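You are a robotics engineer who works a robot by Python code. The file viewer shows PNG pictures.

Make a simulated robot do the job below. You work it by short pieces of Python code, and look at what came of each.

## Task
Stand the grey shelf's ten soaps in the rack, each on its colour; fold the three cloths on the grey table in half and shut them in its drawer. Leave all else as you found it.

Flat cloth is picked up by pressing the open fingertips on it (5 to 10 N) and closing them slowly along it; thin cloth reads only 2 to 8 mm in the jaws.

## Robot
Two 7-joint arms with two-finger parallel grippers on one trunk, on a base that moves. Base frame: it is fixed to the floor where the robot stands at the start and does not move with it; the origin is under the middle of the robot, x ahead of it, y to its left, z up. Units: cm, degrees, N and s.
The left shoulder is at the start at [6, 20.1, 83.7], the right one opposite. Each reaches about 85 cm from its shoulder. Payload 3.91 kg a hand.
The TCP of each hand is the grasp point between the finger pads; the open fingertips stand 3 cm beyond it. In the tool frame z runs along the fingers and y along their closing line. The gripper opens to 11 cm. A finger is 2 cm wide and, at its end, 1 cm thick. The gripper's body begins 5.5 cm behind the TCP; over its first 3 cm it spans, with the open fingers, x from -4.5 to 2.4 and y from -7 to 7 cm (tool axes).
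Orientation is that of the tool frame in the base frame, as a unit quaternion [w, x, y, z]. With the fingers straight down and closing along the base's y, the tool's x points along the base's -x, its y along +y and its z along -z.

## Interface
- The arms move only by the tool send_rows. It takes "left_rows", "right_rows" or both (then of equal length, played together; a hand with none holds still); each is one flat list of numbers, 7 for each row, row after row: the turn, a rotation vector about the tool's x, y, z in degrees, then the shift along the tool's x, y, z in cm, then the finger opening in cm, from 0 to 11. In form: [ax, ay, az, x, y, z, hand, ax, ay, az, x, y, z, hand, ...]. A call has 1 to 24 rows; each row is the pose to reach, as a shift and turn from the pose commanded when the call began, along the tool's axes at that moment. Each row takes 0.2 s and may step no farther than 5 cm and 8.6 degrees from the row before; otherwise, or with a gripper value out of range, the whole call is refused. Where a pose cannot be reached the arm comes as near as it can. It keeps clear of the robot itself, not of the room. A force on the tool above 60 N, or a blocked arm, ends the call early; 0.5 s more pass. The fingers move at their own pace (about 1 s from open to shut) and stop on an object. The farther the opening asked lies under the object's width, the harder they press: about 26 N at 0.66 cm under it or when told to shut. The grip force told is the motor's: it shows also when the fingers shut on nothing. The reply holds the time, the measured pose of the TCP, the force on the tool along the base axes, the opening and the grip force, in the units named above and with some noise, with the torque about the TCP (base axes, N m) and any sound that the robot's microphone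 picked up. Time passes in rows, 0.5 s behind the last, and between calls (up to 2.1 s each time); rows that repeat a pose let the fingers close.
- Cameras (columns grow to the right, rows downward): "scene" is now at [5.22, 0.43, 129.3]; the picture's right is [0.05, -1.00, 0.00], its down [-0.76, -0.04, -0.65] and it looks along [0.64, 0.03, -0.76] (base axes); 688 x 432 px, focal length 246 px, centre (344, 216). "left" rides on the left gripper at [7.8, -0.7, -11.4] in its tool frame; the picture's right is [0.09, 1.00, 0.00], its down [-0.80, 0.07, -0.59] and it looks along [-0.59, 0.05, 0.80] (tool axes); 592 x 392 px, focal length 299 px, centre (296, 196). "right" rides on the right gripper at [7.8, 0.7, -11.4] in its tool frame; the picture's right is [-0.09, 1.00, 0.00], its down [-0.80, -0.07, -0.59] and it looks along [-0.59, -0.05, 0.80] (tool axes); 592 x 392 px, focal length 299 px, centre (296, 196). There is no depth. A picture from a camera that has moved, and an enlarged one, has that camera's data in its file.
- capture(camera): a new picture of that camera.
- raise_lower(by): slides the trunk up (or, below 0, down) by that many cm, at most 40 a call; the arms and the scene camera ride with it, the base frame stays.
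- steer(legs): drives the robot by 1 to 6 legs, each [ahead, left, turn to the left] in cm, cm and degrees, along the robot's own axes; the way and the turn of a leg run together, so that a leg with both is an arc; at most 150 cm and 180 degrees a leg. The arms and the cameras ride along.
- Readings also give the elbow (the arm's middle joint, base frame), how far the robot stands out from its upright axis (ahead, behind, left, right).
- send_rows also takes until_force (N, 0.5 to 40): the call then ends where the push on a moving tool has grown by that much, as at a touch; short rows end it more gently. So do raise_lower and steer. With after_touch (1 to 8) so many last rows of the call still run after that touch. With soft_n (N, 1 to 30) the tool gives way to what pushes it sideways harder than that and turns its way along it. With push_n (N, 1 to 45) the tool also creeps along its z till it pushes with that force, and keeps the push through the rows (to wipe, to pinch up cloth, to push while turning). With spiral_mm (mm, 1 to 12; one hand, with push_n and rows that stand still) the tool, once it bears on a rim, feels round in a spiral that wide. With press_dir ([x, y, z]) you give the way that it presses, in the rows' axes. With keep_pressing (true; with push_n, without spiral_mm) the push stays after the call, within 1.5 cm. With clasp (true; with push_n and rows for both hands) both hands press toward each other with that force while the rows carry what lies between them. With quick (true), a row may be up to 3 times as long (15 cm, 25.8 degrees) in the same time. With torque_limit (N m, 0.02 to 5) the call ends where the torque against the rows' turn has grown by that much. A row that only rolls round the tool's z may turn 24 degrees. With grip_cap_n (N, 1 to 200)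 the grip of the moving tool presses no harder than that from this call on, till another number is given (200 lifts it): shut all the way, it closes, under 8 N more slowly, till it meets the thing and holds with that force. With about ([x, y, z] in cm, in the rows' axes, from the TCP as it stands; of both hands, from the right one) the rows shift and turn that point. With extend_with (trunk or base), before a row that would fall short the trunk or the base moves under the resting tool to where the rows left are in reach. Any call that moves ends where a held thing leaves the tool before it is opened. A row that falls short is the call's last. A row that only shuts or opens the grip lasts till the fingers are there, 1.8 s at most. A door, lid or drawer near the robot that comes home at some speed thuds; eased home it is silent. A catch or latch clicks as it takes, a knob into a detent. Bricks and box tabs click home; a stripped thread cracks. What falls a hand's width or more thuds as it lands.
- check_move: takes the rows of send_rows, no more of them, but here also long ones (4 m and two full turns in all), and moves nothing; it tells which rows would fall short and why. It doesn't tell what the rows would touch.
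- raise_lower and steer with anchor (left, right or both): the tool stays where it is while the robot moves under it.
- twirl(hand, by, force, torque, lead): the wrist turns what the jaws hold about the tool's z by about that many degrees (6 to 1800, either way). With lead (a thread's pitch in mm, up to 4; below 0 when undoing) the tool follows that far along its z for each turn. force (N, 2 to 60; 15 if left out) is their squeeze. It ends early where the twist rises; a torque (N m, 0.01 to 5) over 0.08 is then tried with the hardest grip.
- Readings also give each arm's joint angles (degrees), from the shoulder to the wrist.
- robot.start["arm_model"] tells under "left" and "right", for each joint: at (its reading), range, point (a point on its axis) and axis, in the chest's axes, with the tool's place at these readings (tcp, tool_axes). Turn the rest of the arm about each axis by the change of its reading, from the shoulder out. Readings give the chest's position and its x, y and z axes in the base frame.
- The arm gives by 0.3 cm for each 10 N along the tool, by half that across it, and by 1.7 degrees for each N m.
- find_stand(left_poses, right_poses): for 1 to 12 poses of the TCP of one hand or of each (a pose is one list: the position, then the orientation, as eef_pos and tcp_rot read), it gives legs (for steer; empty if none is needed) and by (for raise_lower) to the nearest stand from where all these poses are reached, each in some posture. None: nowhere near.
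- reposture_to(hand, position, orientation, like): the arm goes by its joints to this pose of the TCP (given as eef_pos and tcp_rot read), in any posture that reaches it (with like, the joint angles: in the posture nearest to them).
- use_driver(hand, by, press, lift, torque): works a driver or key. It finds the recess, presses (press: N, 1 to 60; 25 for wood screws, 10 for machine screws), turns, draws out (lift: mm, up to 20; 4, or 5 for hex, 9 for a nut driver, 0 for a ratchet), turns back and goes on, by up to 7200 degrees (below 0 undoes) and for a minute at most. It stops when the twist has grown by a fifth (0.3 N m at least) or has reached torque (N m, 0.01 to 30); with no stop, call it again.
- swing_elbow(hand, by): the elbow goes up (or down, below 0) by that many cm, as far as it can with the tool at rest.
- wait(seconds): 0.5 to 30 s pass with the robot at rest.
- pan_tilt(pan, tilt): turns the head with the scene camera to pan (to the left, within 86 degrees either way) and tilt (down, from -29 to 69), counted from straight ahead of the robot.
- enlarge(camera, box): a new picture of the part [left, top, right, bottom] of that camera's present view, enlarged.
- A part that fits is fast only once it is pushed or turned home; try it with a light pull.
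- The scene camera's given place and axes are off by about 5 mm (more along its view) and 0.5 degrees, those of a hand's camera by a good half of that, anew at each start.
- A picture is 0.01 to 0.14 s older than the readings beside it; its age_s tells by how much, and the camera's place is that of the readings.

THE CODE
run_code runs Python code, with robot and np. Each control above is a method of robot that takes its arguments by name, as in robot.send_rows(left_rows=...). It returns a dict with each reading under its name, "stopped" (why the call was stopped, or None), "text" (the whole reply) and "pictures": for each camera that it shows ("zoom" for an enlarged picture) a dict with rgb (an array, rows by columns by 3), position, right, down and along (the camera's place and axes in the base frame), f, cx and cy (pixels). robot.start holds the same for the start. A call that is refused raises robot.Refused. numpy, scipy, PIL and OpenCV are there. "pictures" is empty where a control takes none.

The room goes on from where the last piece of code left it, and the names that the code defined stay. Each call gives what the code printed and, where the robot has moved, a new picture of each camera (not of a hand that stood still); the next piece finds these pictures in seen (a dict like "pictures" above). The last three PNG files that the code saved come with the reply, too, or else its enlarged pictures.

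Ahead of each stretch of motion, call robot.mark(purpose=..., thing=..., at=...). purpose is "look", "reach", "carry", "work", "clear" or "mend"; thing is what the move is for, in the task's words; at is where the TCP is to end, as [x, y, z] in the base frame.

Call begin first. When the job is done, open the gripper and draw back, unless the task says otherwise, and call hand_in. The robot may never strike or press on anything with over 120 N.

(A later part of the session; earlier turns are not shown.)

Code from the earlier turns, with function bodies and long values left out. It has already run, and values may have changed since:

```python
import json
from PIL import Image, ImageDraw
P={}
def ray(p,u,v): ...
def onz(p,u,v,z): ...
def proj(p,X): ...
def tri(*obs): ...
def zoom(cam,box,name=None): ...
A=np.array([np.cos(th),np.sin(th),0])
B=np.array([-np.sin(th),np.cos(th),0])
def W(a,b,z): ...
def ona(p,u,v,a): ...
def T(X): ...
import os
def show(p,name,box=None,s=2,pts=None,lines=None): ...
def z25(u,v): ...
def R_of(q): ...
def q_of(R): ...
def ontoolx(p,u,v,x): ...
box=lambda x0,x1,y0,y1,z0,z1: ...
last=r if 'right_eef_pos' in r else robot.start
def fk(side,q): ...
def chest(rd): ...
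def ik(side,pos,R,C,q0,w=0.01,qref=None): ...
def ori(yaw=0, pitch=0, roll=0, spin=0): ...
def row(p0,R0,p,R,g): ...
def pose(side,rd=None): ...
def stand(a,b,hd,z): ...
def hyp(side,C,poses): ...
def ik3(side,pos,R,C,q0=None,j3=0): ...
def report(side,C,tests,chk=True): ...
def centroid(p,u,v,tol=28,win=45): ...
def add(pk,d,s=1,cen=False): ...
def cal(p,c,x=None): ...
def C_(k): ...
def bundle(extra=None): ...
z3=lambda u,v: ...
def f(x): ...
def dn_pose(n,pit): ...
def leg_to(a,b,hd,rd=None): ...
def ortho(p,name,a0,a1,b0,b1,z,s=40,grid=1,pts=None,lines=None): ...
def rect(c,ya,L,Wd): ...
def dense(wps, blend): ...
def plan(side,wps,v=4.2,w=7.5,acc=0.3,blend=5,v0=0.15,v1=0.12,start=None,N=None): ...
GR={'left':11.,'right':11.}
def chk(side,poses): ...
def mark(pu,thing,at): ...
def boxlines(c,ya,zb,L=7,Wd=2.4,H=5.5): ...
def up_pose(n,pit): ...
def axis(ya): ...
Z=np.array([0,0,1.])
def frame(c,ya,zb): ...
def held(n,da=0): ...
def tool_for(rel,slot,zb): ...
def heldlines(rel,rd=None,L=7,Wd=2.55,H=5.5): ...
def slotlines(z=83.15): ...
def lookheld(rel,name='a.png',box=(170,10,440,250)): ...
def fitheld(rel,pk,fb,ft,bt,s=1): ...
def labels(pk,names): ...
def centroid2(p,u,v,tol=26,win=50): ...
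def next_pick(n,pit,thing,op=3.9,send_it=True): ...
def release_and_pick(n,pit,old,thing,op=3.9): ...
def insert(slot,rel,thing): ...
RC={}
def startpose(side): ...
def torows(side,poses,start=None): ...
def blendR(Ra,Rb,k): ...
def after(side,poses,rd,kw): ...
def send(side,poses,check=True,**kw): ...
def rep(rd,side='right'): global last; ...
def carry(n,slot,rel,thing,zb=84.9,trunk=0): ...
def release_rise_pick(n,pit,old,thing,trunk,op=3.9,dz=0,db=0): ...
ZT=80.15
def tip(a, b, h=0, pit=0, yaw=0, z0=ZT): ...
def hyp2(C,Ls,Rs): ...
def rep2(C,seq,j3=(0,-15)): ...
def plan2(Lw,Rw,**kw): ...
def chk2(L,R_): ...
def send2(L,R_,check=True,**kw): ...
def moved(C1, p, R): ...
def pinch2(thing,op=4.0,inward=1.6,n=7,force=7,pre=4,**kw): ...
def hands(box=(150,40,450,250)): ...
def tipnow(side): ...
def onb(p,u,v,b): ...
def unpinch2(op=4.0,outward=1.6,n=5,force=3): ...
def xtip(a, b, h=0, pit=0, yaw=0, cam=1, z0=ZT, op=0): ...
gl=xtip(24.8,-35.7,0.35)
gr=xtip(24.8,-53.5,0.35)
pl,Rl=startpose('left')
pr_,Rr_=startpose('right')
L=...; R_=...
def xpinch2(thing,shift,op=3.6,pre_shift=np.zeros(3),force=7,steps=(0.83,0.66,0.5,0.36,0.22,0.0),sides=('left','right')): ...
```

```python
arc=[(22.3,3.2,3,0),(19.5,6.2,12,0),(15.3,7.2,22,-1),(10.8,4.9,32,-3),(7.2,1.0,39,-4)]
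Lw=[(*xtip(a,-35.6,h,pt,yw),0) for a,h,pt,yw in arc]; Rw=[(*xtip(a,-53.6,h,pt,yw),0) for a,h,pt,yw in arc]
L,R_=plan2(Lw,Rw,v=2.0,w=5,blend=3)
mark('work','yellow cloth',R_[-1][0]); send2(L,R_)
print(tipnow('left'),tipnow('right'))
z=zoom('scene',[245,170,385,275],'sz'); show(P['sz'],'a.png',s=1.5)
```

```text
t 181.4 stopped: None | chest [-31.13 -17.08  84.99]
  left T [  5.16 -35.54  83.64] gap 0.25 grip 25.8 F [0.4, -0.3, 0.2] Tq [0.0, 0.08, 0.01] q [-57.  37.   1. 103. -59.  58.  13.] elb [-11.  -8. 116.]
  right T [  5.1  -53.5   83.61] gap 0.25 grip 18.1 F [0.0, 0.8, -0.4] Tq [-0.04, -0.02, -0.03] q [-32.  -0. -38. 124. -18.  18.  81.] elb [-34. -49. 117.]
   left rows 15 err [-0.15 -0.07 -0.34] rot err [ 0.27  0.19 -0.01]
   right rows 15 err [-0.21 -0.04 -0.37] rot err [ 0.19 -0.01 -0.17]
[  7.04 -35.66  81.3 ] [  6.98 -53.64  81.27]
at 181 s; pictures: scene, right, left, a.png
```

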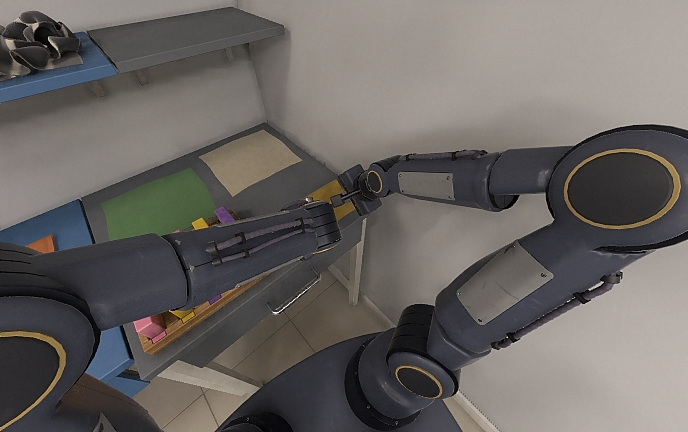

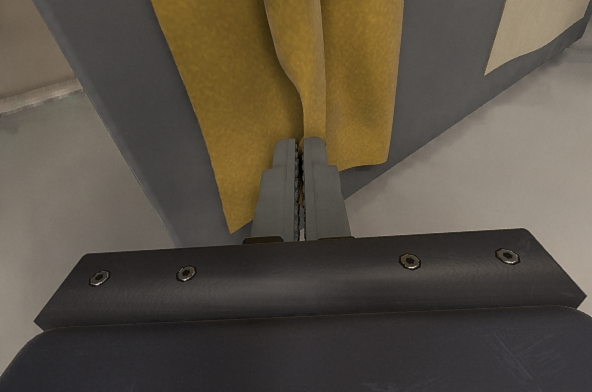

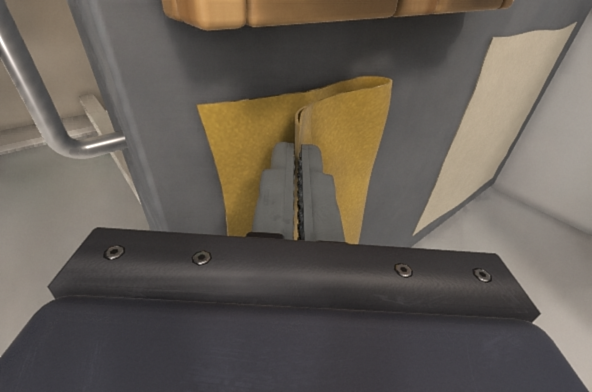

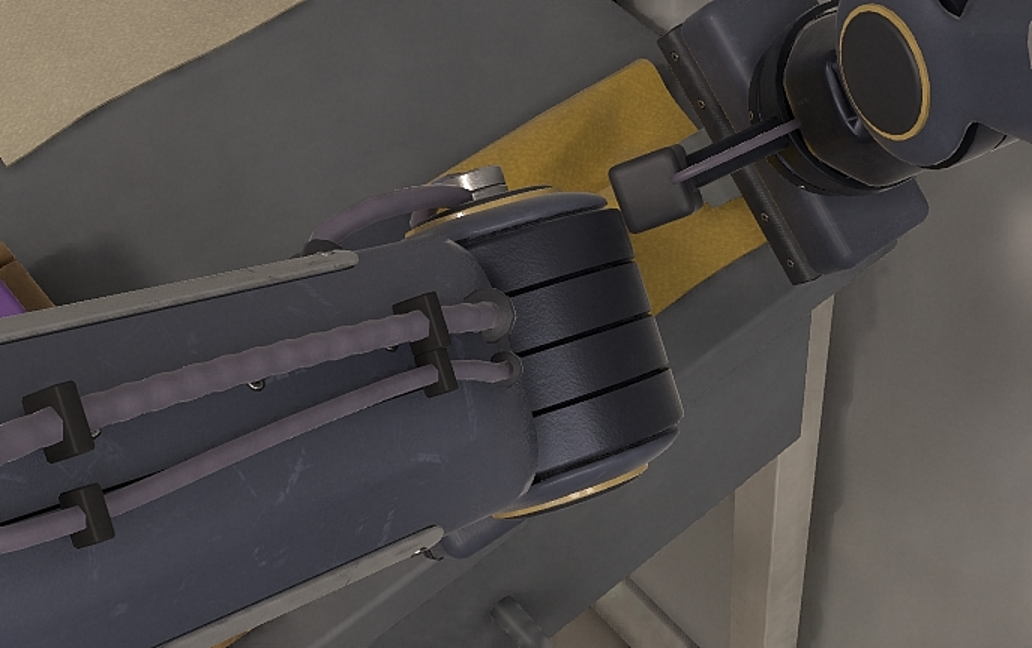

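```python
P['lc']=robot.capture(camera='left')['pictures']['left']; P['rc']=robot.capture(camera='right')['pictures']['right']
print('near L',T(onz(C_('lc'),198,104,80.15)),'fold L',T(onz(C_('lc'),391,81,80.7)),T(onz(C_('lc'),360,243,80.7)))
print('near R',T(onz(C_('rc'),231,234,80.15)),'fold R',T(onz(C_('rc'),389,160,80.7)),T(onz(C_('rc'),403,1,80.7)))
zoom('left',[250,55,410,175],'lz'); show(P['lz'],'a.png',s=1.5)
```

```text
near L [  2.65 -32.    80.15] fold L [ 15.52 -33.05  80.7 ] [ 16.61 -49.2   80.7 ]
near R [  2.3  -57.06  80.15] fold R [ 15.59 -58.69  80.7 ] [ 15.93 -48.35  80.7 ]
at 181 s; pictures: a.png
```

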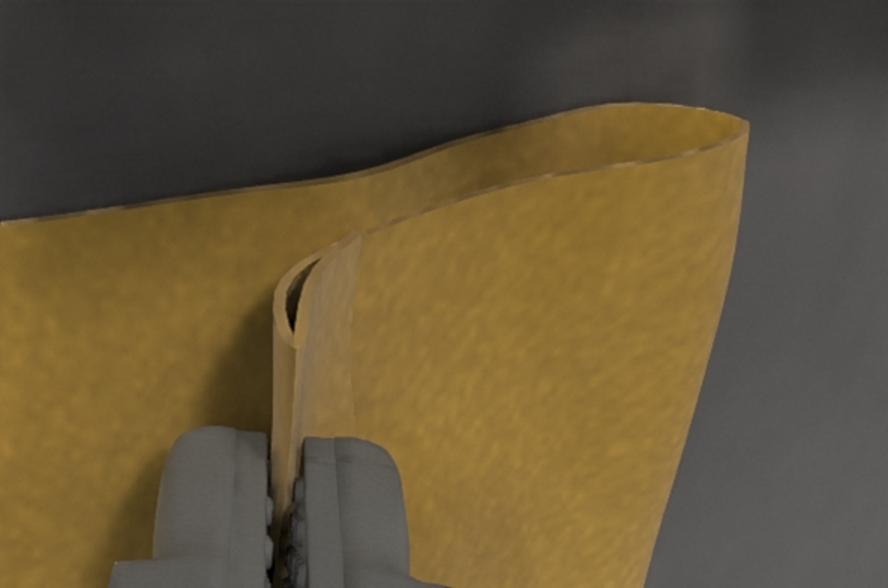

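```python
def xrelease(thing,up=(0.3,1.0,2.2,3.8,5.2,6.0),ops=(1.2,2.2,3.0,3.6,3.6,3.6),extra=np.zeros(3)):
    rows={}
    for side in ('left','right'):
        p,R=startpose(side); rows[side]=[(p,R,1.0)]+[(p-R[:,2]*u+extra*u/up[-1],R,o) for u,o in zip(up,ops)]
    mark('clear',thing,rows['right'][-1][0]); return send2(rows['left'],rows['right'])
xrelease('yellow cloth',extra=1.5*Z)
P['lc']=robot.capture(camera='left')['pictures']['left']; P['rc']=robot.capture(camera='right')['pictures']['right']
ortho(C_('lc'),'a.png',-4,24,-62,-26,80.4,s=25,grid=2); ortho(C_('rc'),'b.png',-4,24,-62,-26,80.4,s=25,grid=2)
```

```text
t 188.6 stopped: None | chest [-31.15 -17.08  84.99]
  left T [  1.45 -35.26  89.82] gap 3.62 grip 0.1 F [0.4, 0.4, 0.6] Tq [-0.03, 0.09, -0.02] q [-61.  31.   4. 100. -53.  68.   9.] elb [-13.  -5. 118.]
  right T [  1.35 -53.31  89.84] gap 3.58 grip 0.1 F [0.3, 0.2, -0.8] Tq [-0.02, -0.04, -0.02] q [-31. -14. -28. 122. -30.  36.  92.] elb [-42. -51. 114.]
   left rows 7 err [0.05 0.02 0.01] rot err [ 0.04  0.01 -0.14]
   right rows 7 err [ 0.   -0.07  0.06] rot err [ 0.06  0.06 -0.1 ]
at 189 s; pictures: scene, right, left, a.png, b.png
```

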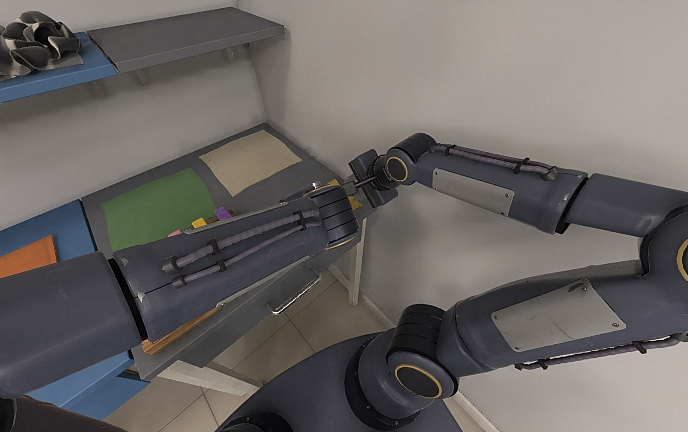

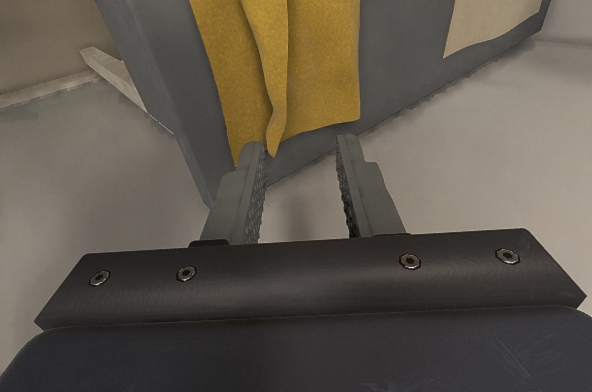

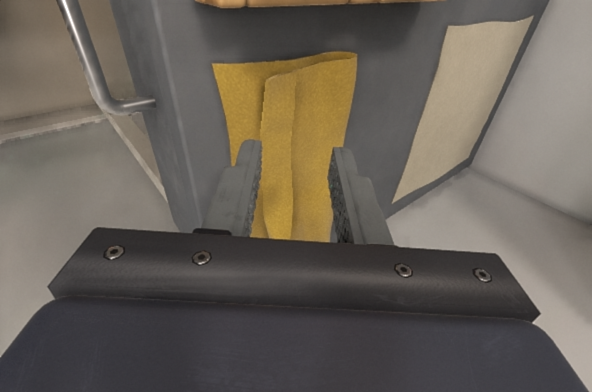

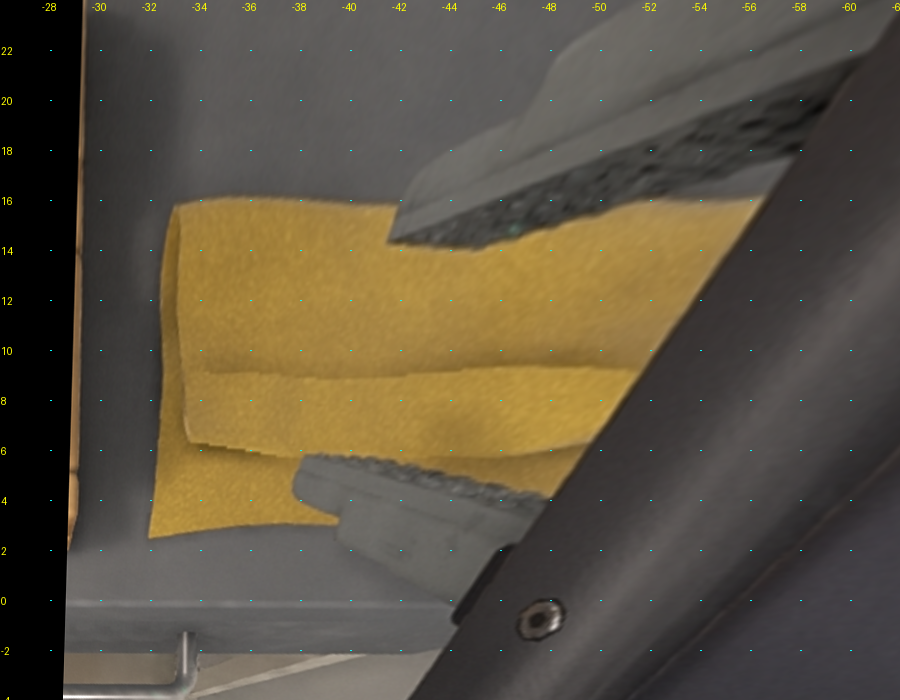

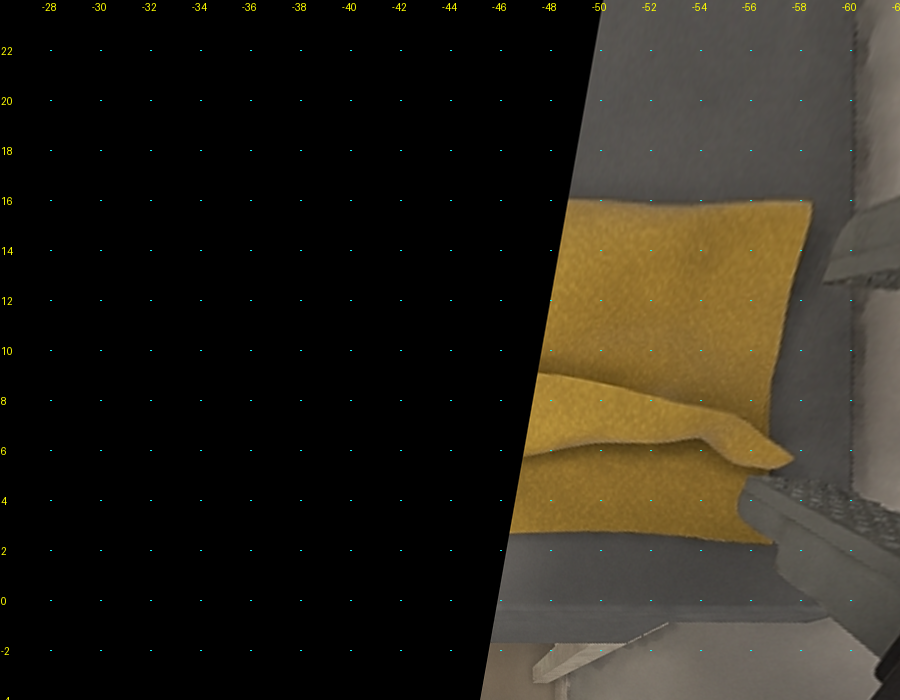

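```python
bl,br=-36.3,-52.9
w1=[(10.5,3.5,8),(11.8,0.38,0)]
Lw=[(*xtip(a,bl,h,pt),0.8) for a,h,pt in w1]; Rw=[(*xtip(a,br,h,pt),0.8) for a,h,pt in w1]
L,R_=plan2(Lw,Rw,v=3,w=7,blend=2,v1=.08)
mark('mend','yellow cloth',R_[-1][0]); send2(L,R_)
w2=[(3.0,0.38,0),(1.5,3.0,0)]
Lw=[(*xtip(a,bl,h,pt),0.8) for a,h,pt in w2]; Rw=[(*xtip(a,br,h,pt),0.8) for a,h,pt in w2]
L,R_=plan2(Lw,Rw,v=1.2,w=7,blend=0.8,acc=.5)
mark('mend','yellow cloth',R_[-1][0]); send2(L,R_)
def look3(a0=-4,a1=24,b0=-62,b1=-26,z=80.4,s=18,cams=('left','right','scene'),name='a.png'):
    ims=[]
    for c in cams:
        P[c[0]+'c']=robot.capture(camera=c)['pictures'][c]
        if c=='scene':
            uv=proj(C_('sc'),[W(a,b,z) for a in (a0,a1) for b in (b0,b1)]); lo=np.clip(uv.min(0),0,[688,432]); hi=np.clip(uv.max(0),0,[688,432])
            zoom('scene',[int(lo[0]),int(lo[1]),int(hi[0]),int(hi[1])],'sc')
        ortho(C_(c[0]+'c'),'tmp.bmp',a0,a1,b0,b1,z,s=s,grid=2); ims.append(np.array(Image.open('tmp.bmp')))
    Image.fromarray(np.hstack(ims)).save(name)
look3()
```

```text
t 191.5 stopped: None | chest [-31.04 -17.08  84.99]
  left T [ 11.79 -36.3   83.52] gap 0.85 grip 0.1 F [-0.3, 0.3, 0.4] Tq [-0.05, -0.03, 0.02] q [-33.  47.  10.  72. -23.  76. -26.] elb [ -1.  -9. 111.]
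  right T [ 11.82 -52.85  83.51] gap 0.95 grip 0.1 F [0.2, 0.5, -0.1] Tq [-0.06, 0.03, 0.0] q [-26.  30. -32.  83.  -4.  70.  74.] elb [-17. -45. 115.]
   left rows 9 err [-0.01 -0.   -0.01] rot err [-0.1   0.23  0.25]
   right rows 9 err [ 0.02  0.05 -0.02] rot err [-0.    0.    0.09]
t 194.4 stopped: None | chest [-31.09 -17.08  84.99]
  left T [  1.45 -36.3   86.19] gap 0.85 grip 0.1 F [-0.1, 0.4, 0.0] Tq [-0.05, -0.02, 0.01] q [-41.  38.  13.  84. -21.  76. -14.] elb [ -6.  -7. 115.]
  right T [  1.53 -52.88  86.16] gap 0.85 grip 0.1 F [0.0, 0.1, -0.3] Tq [-0.01, -0.01, 0.0] q [-34.  11. -36. 101. -14.  70.  79.] elb [-27. -47. 117.]
   left rows 12 err [-0.05  0.    0.04] rot err [-0.1   0.23  0.25]
   right rows 12 err [0.03 0.02 0.01] rot err [-0.02  0.16  0.09]
at 194 s; pictures: scene, right, left, a.png
```

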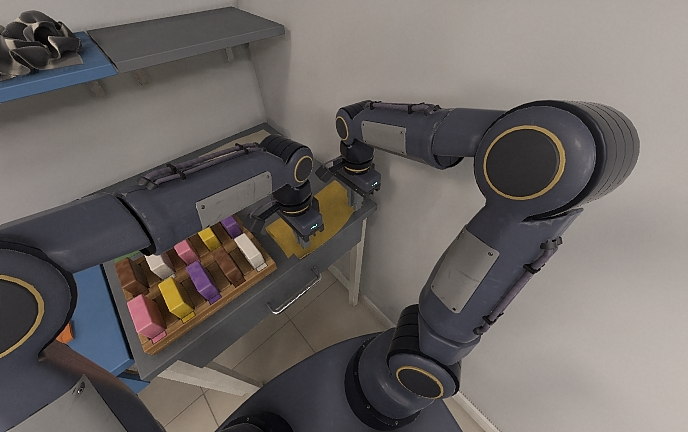

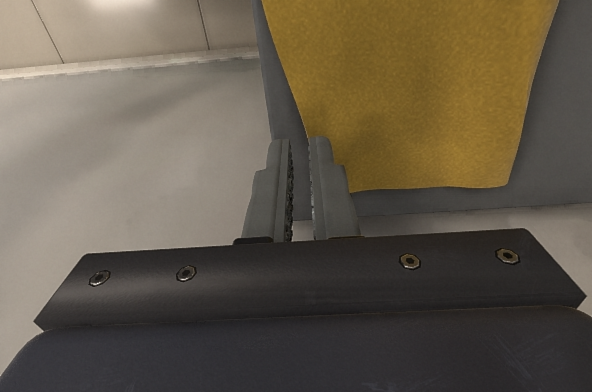

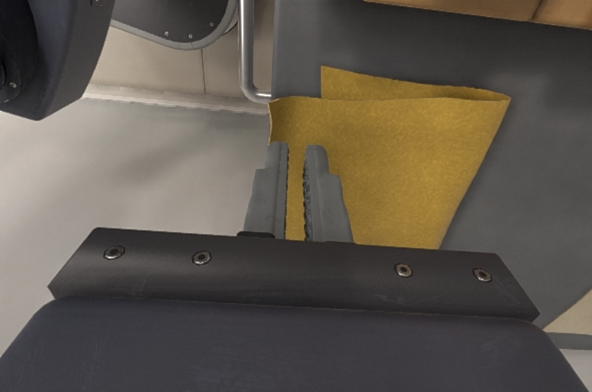

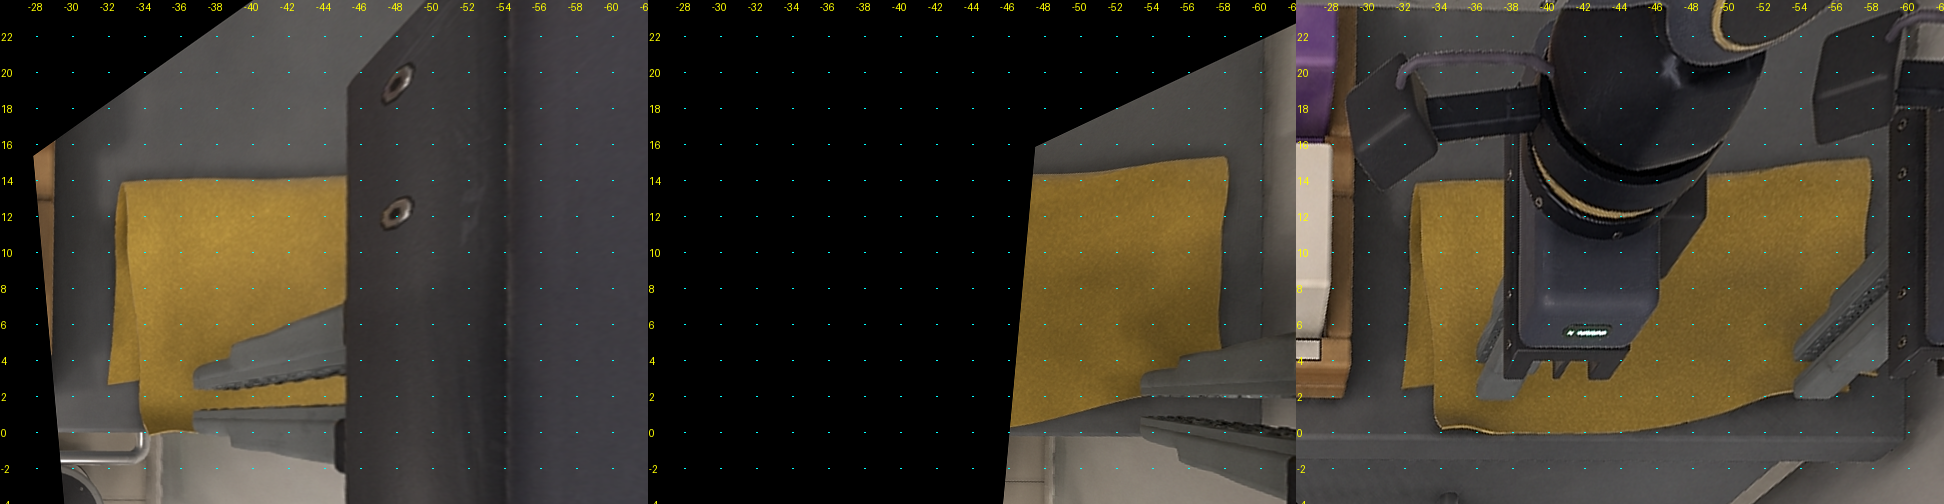

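```python
w=[(8.8,-36.6,2.0),(9.2,-36.6,0.28)]
ps=plan('left',[(*xtip(a,b,h),0.8) for a,b,h in w],v=2.6,blend=1.2,v1=.08)
ps+=[(*xtip(9.2+2.7*k/5,-36.6+0.5*k/5,0.28),0.8) for k in range(1,6)]+[(*xtip(11.9,-36.1,0.28),0.8),(*xtip(12.0,-36.1,1.3),0.8),(*xtip(12.5,-36.0,3.0),0.8)]
mark('mend','yellow cloth',ps[-1][0]); send('left',ps)
look3(cams=('left','scene'),s=22)
```

```text
t 197.8 stopped: None | chest [-31.07 -17.08  84.99]
  left T [ 12.56 -35.97  86.19] gap 0.85 grip 0.1 F [0.0, -0.1, 0.0] Tq [0.01, 0.01, 0.01] q [-33.  46.  11.  68. -23.  81. -28.] elb [ -2.  -8. 112.]
   left rows 15 err [0.06 0.03 0.04] rot err [ 0.34 -0.13  0.25]
at 198 s; pictures: scene, left, a.png
```

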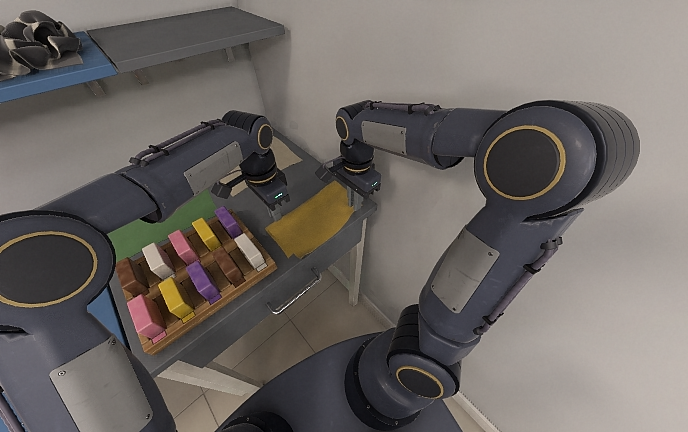

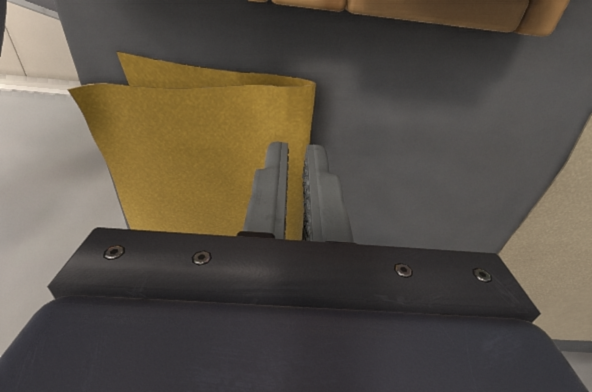

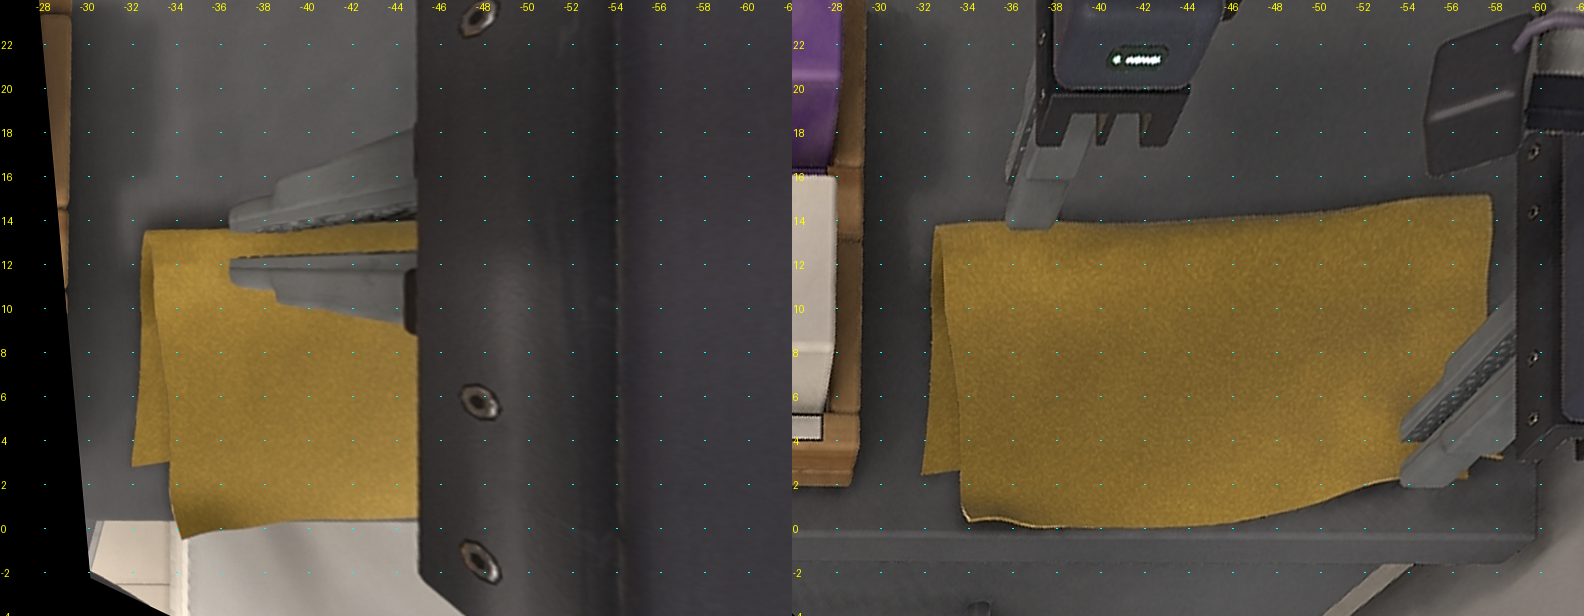

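```python
import glob
fs=sorted(glob.glob('pics/*_left.json'),key=lambda s:int(os.path.basename(s).split('_')[0]))
def load(f):
    j=json.load(open(f)); d={k:(np.array(v) if isinstance(v,list) else v) for k,v in j.items()}; d['rgb']=np.array(Image.open(f[:-4]+'png').convert('RGB')); return d
cp,cR=chest(last)
for f in fs[::-1]:
    d=load(f)
    if abs(T(d['position'])[0]-1.5)<0.5: pb=d; break
show(pb,'a.png',(0,0,300,130),4)
for z in (15,22,30):
    print(z,[(cR.T@(onz(pb,u,v,z)-cp))[:2].round(1) for u,v in [(115,25),(150,41),(185,49),(210,41),(230,22),(238,3)]])
```

```text
15 [array([ 70.1, -49. ]), array([ 71. , -40.2]), array([ 69.8, -31.1]), array([ 65.4, -25. ]), array([ 59.1, -20.9]), array([ 54.3, -19.8])]
22 [array([ 67.4, -45.9]), array([ 68.2, -37.8]), array([ 67.1, -29.4]), array([ 63.1, -23.8]), array([ 57.3, -20. ]), array([ 52.9, -19. ])]
30 [array([ 64.4, -42.3]), array([ 65.1, -35.1]), array([ 64.1, -27.5]), array([ 60.5, -22.4]), array([ 55.2, -19. ]), array([ 51.2, -18.1])]
at 198 s; pictures: a.png
```

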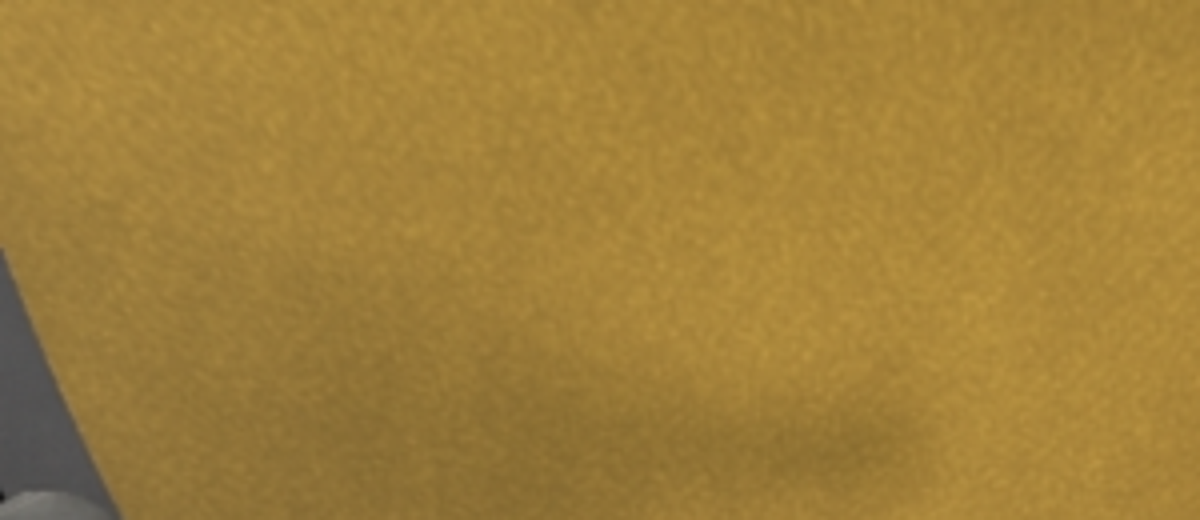

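```python
for f in fs[::-1]:
    d=load(f); t=T(d['position'])
    if abs(t[0]-0.8)<1.6 and abs(t[1]+28.5)<1 and t[2]>96.5: pb=d; print(f,t); break
show(pb,'a.png',(0,0,300,130),4)
for z in (15,22,30):
    print(z,[(cR.T@(onz(pb,u,v,z)-cp))[:2].round(1) for u,v in [(115,25),(150,41),(185,49),(210,41),(230,22),(238,3)]])
```

```text
pics/322_left.json [  0.79 -28.48  97.57]
15 [array([ -3.7, -26.5]), array([  4.4, -27.2]), array([ 12.8, -26.1]), array([ 18.4, -22.1]), array([ 22.2, -16.4]), array([ 23.1, -12. ])]
22 [array([ -0.6, -24.5]), array([  6.9, -25.1]), array([ 14.6, -24.1]), array([ 19.7, -20.5]), array([ 23.1, -15.3]), array([ 24. , -11.2])]
30 [array([  3.1, -22.2]), array([  9.7, -22.8]), array([ 16.6, -21.8]), array([ 21.2, -18.6]), array([ 24.3, -13.9]), array([ 25. , -10.3])]
at 198 s; pictures: a.png
```

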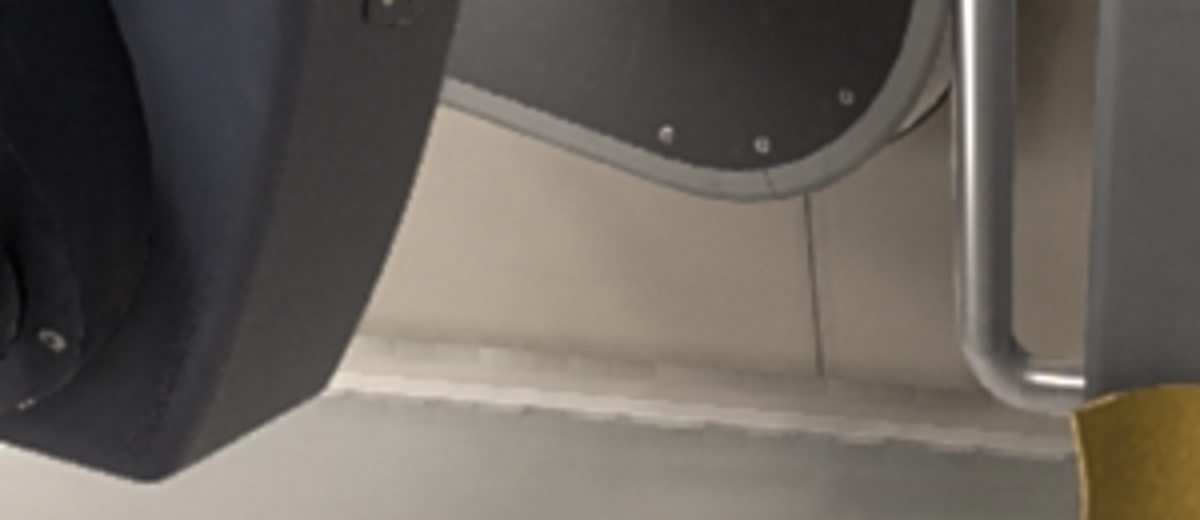

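```python
pbc=cal(pb,'l')
for zt in (67,69,71):
    top=onz(pbc,165/4,480/4,zt); o,d=ray(pbc,330/4,385/4)
    k=np.linalg.norm((top-o)[:2])/np.linalg.norm(d[:2]); bot=o+k*d
    print(zt,(cR.T@(top-cp)).round(1),(cR.T@(bot-cp)).round(1),'edge',(cR.T@(onz(pbc,310/4,0,zt)-cp)).round(1))
# chest rim seen by the head
P['sn']=robot.capture(camera='scene')['pictures']['scene']
for zt in (67,69,71): print(zt,[(cR.T@(onz(C_('sn'),u,v,zt)-cp))[:2].round(1) for u,v in [(222,425),(260,385),(300,358),(345,339),(385,331)]])
# handle
h1,e=tri((C_('r2rack'),383/2,105/2),(C_('l2rack'),386/2,20/2),(C_('s0handle'),173,192),(C_('r0z'),475,92)); print('base L',T(h1),e)
h2,e=tri((C_('r2rack'),22/2,212/2),(C_('s0handle'),428,165),(C_('r0z'),256,150)); print('base R',T(h2),e)
print('bar',[ (z_,T(onz(C_('s0handle'),305,226,z_)),T(onz(C_('r0z'),370,66,z_)),T(onz(C_('r2rack'),190/2,58/2,z_))) for z_ in (71,72,73)])
print('front bottom R',tri((C_('r0z'),33,184),(C_('s0z'),552,374),(C_('s1tab'),566,344)), T(tri((C_('r0z'),33,184),(C_('s0z'),552,374),(C_('s1tab'),566,344))[0]))
print('front bottom L',T(tri((C_('l0z'),460,55),(C_('s0z'),133,420))[0]))
```

```text
67 [ 12.5 -23.4 -18. ] [ 12.4 -23.3 -25.7] edge [ 16.7 -10.4 -18. ]
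69 [ 13.9 -22.  -15.9] [ 13.8 -22.  -23.2] edge [ 17.9  -9.9 -16. ]
71 [ 15.2 -20.7 -13.9] [ 15.2 -20.6 -20.7] edge [ 19.   -9.4 -13.9]
67 [array([15. , 18.2]), array([17.9,  9.7]), array([18.7,  0.2]), array([ 17.4, -10.7]), array([ 14.4, -20.2])]
69 [array([14.7, 17.6]), array([17.5,  9.3]), array([18.2,  0.1]), array([ 17. , -10.5]), array([ 14.1, -19.7])]
71 [array([14.3, 16.9]), array([17.1,  8.9]), array([17.8,  0. ]), array([ 16.6, -10.3]), array([ 13.8, -19.1])]
base L [  0.75 -22.8   71.28] [0.05, 0.06, 0.04, 0.09]
base R [  0.79 -36.97  71.  ] [0.05, 0.12, 0.11]
bar [(71, array([ -2.34, -29.44,  71.  ]), array([ -2.71, -29.29,  71.  ]), array([ -2.77, -29.78,  71.  ])), (72, array([ -3.1 , -29.23,  72.  ]), array([ -3.  , -29.67,  72.  ]), array([ -2.92, -29.98,  72.  ])), (73, array([ -3.86, -29.03,  73.  ]), array([ -3.28, -30.05,  73.  ]), array([ -3.06, -30.17,  73.  ]))]
front bottom R (array([ 58.87, -27.44,  66.73]), [0.12, 0.29, 0.36]) [  0.26 -55.06  66.73]
front bottom L [ 1.18 -3.83 65.13]
at 198 s; pictures: none, as the robot has not moved
```

```python
mark('reach','beige cloth',W(32,-53.5,83.5))
rep(robot.raise_lower(by=12),'both')
lg=leg_to(-28.5,-17,-15); lg[2]=0; print(lg)
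rep(robot.steer(legs=[lg]),'both'); RC.clear()
look3(20,60,-62,-26,80.15,s=22,cams=('scene',))
ortho(C_('s2tab'),'b.png',24,36,-60,0,80.15,s=25,grid=1)
```

```text
t 199.8 stopped: None | chest [-31.04 -17.1   96.99]
  left T [ 12.56 -36.    98.04] gap 0.85 grip 0.0 F [-0.4, 0.2, 0.0] Tq [-0.02, -0.03, 0.0] q [-33.  46.  11.  69. -23.  81. -27.] elb [ -1.  -8. 124.]
  right T [  1.5  -52.97  98.13] gap 0.85 grip 0.0 F [-0.1, -0.1, 0.0] Tq [0.01, -0.01, 0.0] q [-35.  11. -37. 101. -14.  70.  78.] elb [-27. -47. 129.]
[2.43, 0.75, 0]
t 201.0 stopped: None | chest [-28.51 -16.98  97.  ]
  left T [ 15.07 -35.95  98.08] gap 0.85 grip 0.0 F [0.1, 0.3, 0.1] Tq [-0.04, 0.01, 0.01] q [-33.  46.  11.  68. -23.  81. -27.] elb [  1.  -8. 124.]
  right T [  4.   -52.88  98.15] gap 0.85 grip 0.0 F [0.1, 0.0, -0.3] Tq [-0.01, 0.0, 0.0] q [-35.  11. -37. 101. -14.  70.  78.] elb [-25. -47. 130.]
at 201 s; pictures: scene, right, left, a.png, b.png
```

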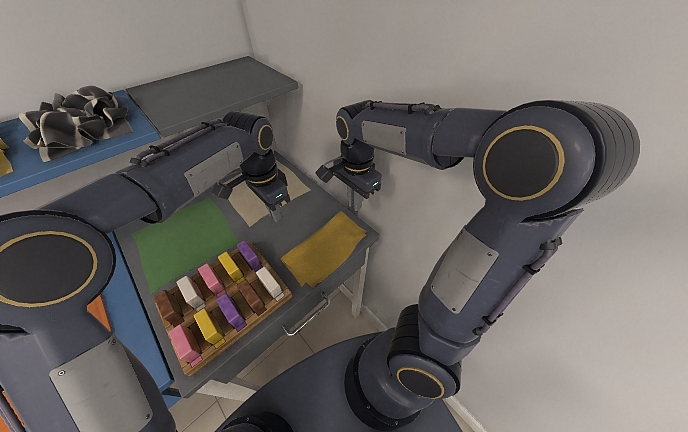

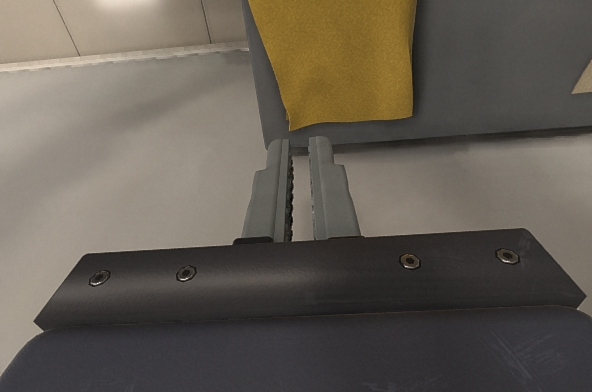

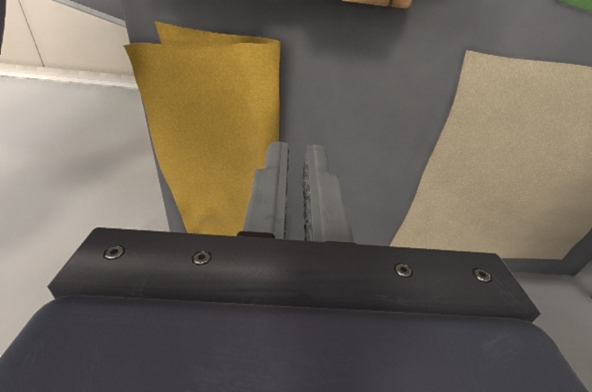

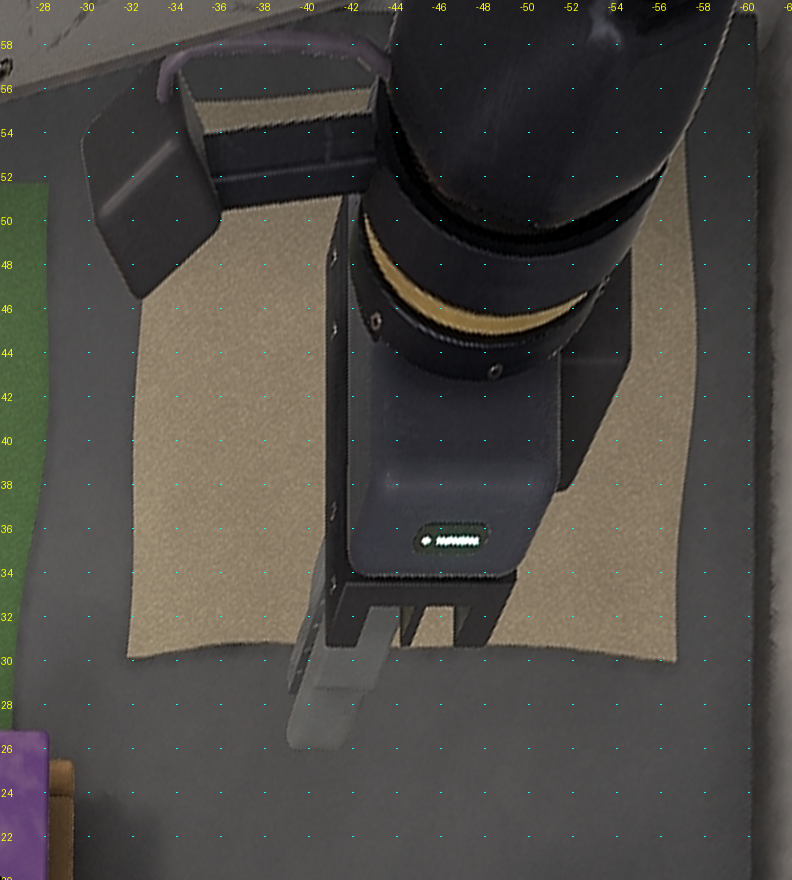

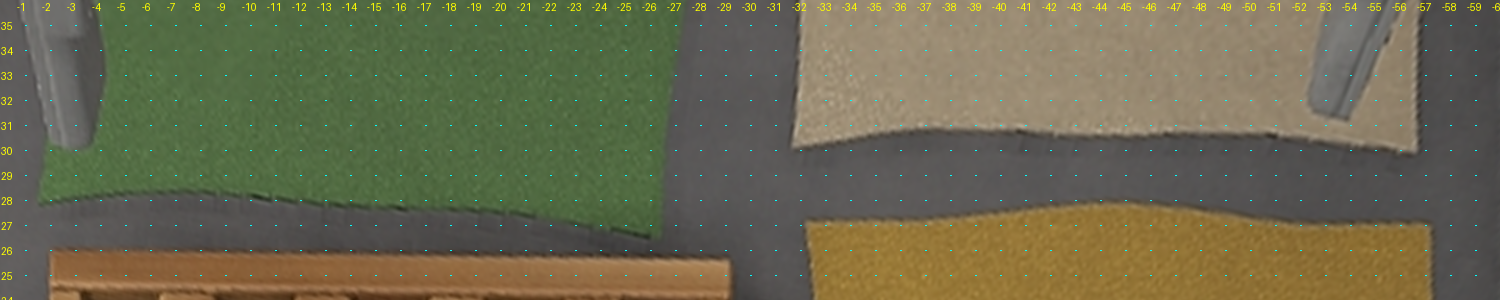

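```python
gl=xtip(32.6,-35.2,0.35); gr=xtip(32.25,-53.2,0.35)
L,R_=plan2([(gl[0]+3*Z-2*A,gl[1],3.0),(*gl,3.0)],[(gr[0]+3*Z-2*A,gr[1],3.0),(*gr,3.0)],blend=3,v=4.2,v1=.08)
mark('reach','beige cloth',gr[0]); send2(L,R_)
hands((190,70,410,215))
```

```text
t 203.7 stopped: None | chest [-28.39 -16.98  97.  ]
  left T [ 32.63 -35.16  83.53] gap 2.95 grip 0.1 F [0.0, 0.2, 0.1] Tq [-0.03, 0.0, 0.01] q [-20.  74.   8.  34. -26.  81. -47.] elb [ 10. -14. 109.]
  right T [ 32.29 -53.12  83.53] gap 2.85 grip 0.0 F [0.3, 0.0, -0.2] Tq [-0.01, 0.03, 0.01] q [-10.  70. -26.  32.   5.  80.  74.] elb [  2. -45. 110.]
   left rows 11 err [0.03 0.04 0.03] rot err [0.23 0.1  0.25]
   right rows 11 err [0.04 0.08 0.03] rot err [-0.02  0.16 -0.32]
at 204 s; pictures: scene, right, left, h.png
```

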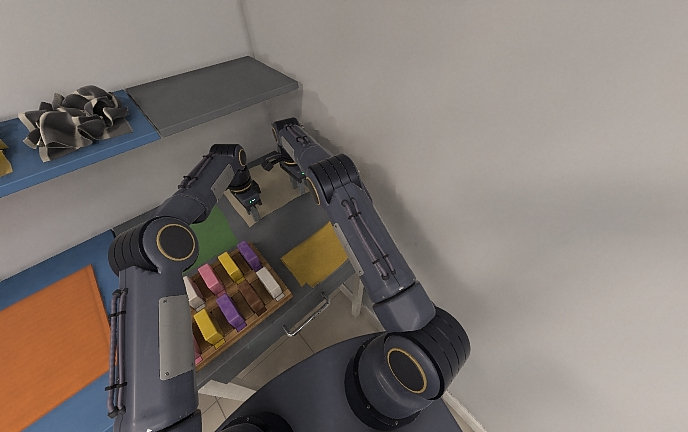

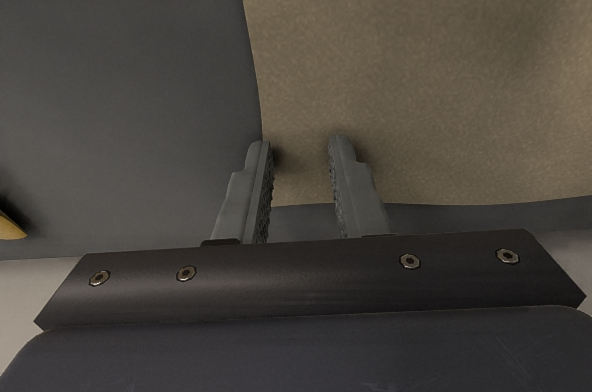

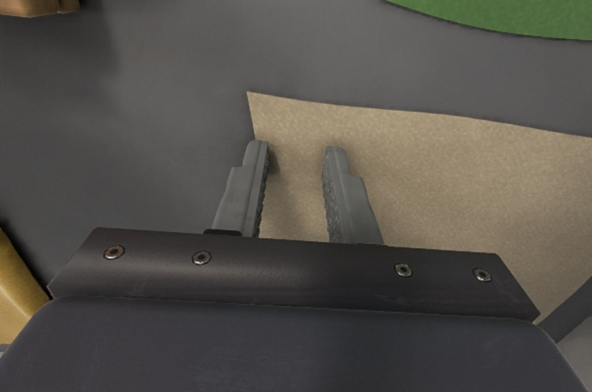

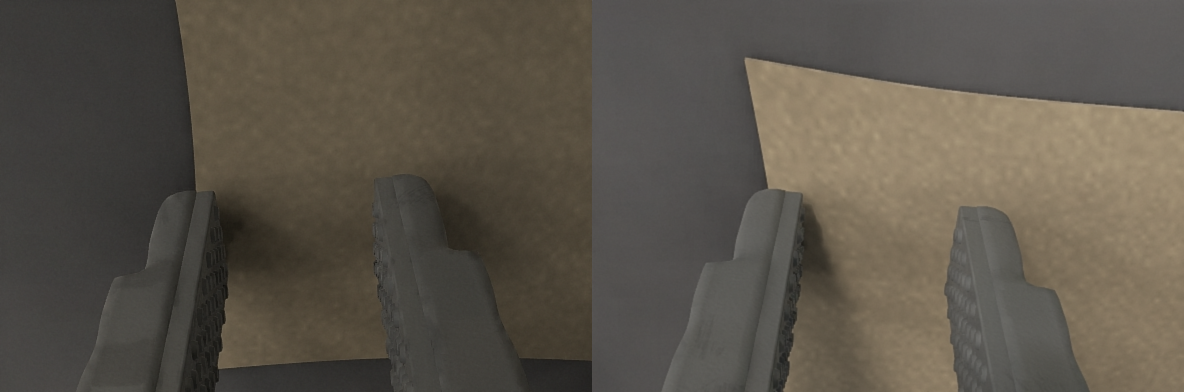

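```python
r=xpinch2('beige cloth',0*A,op=3.0,steps=(0.85,0.7,0.56,0.42,0.28,0.0))
hands((190,70,410,215))
```

```text
t 212.3 stopped: None | chest [-28.51 -16.95  97.  ]
  left T [ 32.52 -35.22  83.16] gap 0.0 grip 20.4 F [-2.1, -0.4, 7.0] Tq [-0.11, 0.11, 0.01] q [-20.  75.   7.  34. -26.  80. -46.] elb [ 10. -14. 109.]
  right T [ 32.19 -53.14  83.15] gap 0.0 grip 3.2 F [-2.2, -0.3, 7.2] Tq [-0.02, 0.06, 0.0] q [-10.  70. -26.  33.   5.  79.  74.] elb [  2. -45. 110.]
   left rows 12 err [-0.11 -0.06 -0.37] rot err [-0.16  0.1  -0.06]
   right rows 12 err [-0.1  -0.02 -0.38] rot err [ 0.04 -0.42 -0.13]
at 212 s; pictures: scene, right, left, h.png
```

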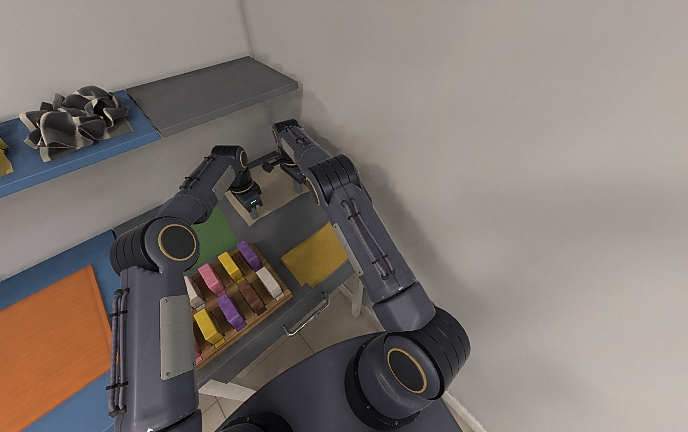

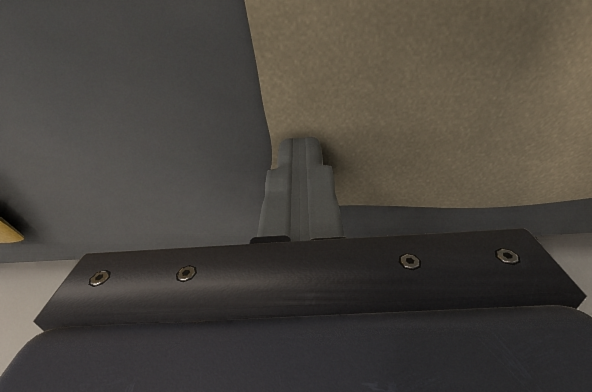

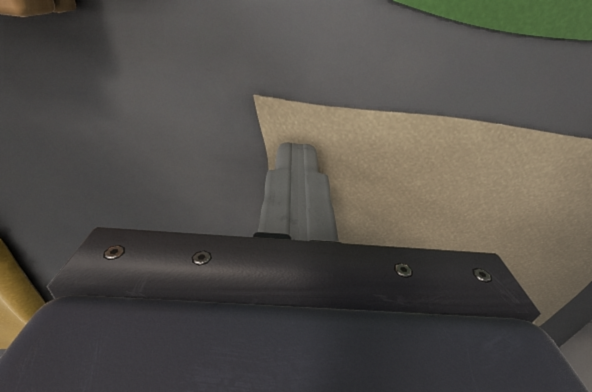

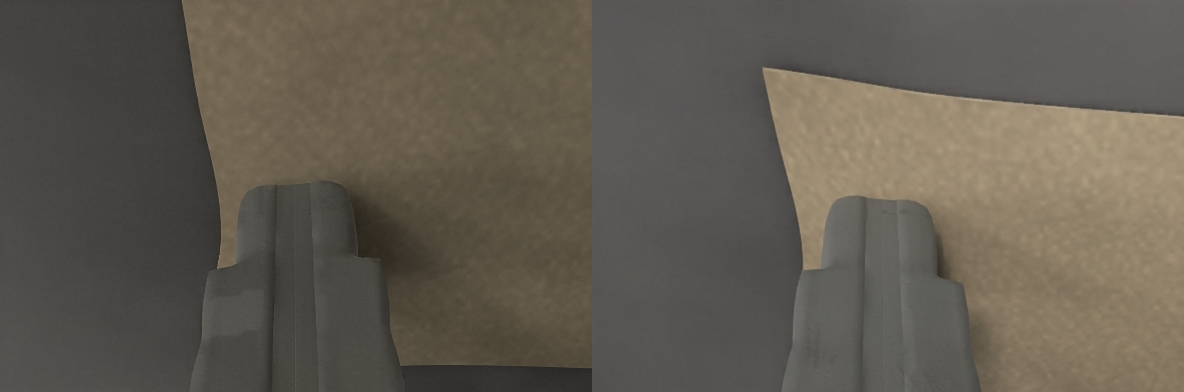

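```python
gl=xtip(33.95,-35.2,0.35); gr=xtip(33.6,-53.1,0.35)
def reopen(side,g,op):
    p,R=startpose(side)
    return [(p+0.7*Z,R,0.0),(p+0.9*Z+(g[0]-p)*.15,R,1.2),(p+0.8*Z+(g[0]-p)*.4,g[1],2.4),(p+0.5*Z+(g[0]-p)*.7,g[1],3.5),(g[0]+0.25*Z,g[1],op),(g[0]+0.1*Z,g[1],op),(g[0],g[1],op)]
mark('mend','beige cloth',gr[0]); send2(reopen('left',gl,4.2),reopen('right',gr,4.2))
look3(26,40,-60,-28,80.15,s=26,cams=('left','right'))
```

```text
t 214.6 stopped: None | chest [-28.39 -16.98  97.  ]
  left T [ 34.06 -35.12  83.19] gap 4.2 grip 0.1 F [1.1, -1.1, 2.1] Tq [0.01, 0.02, 0.02] q [-19.  78.   7.  28. -26.  83. -48.] elb [ 10. -15. 108.]
  right T [ 33.59 -53.12  83.17] gap 4.2 grip 0.0 F [1.3, -0.3, 1.6] Tq [-0.03, -0.02, 0.02] q [ -8.  74. -26.  24.   5.  84.  75.] elb [  3. -45. 107.]
   left rows 7 err [ 0.11  0.08 -0.31] rot err [ 0.    0.   -0.23]
   right rows 7 err [-0.01 -0.02 -0.33] rot err [-0.02  0.16 -0.07]
at 215 s; pictures: scene, right, left, a.png
```

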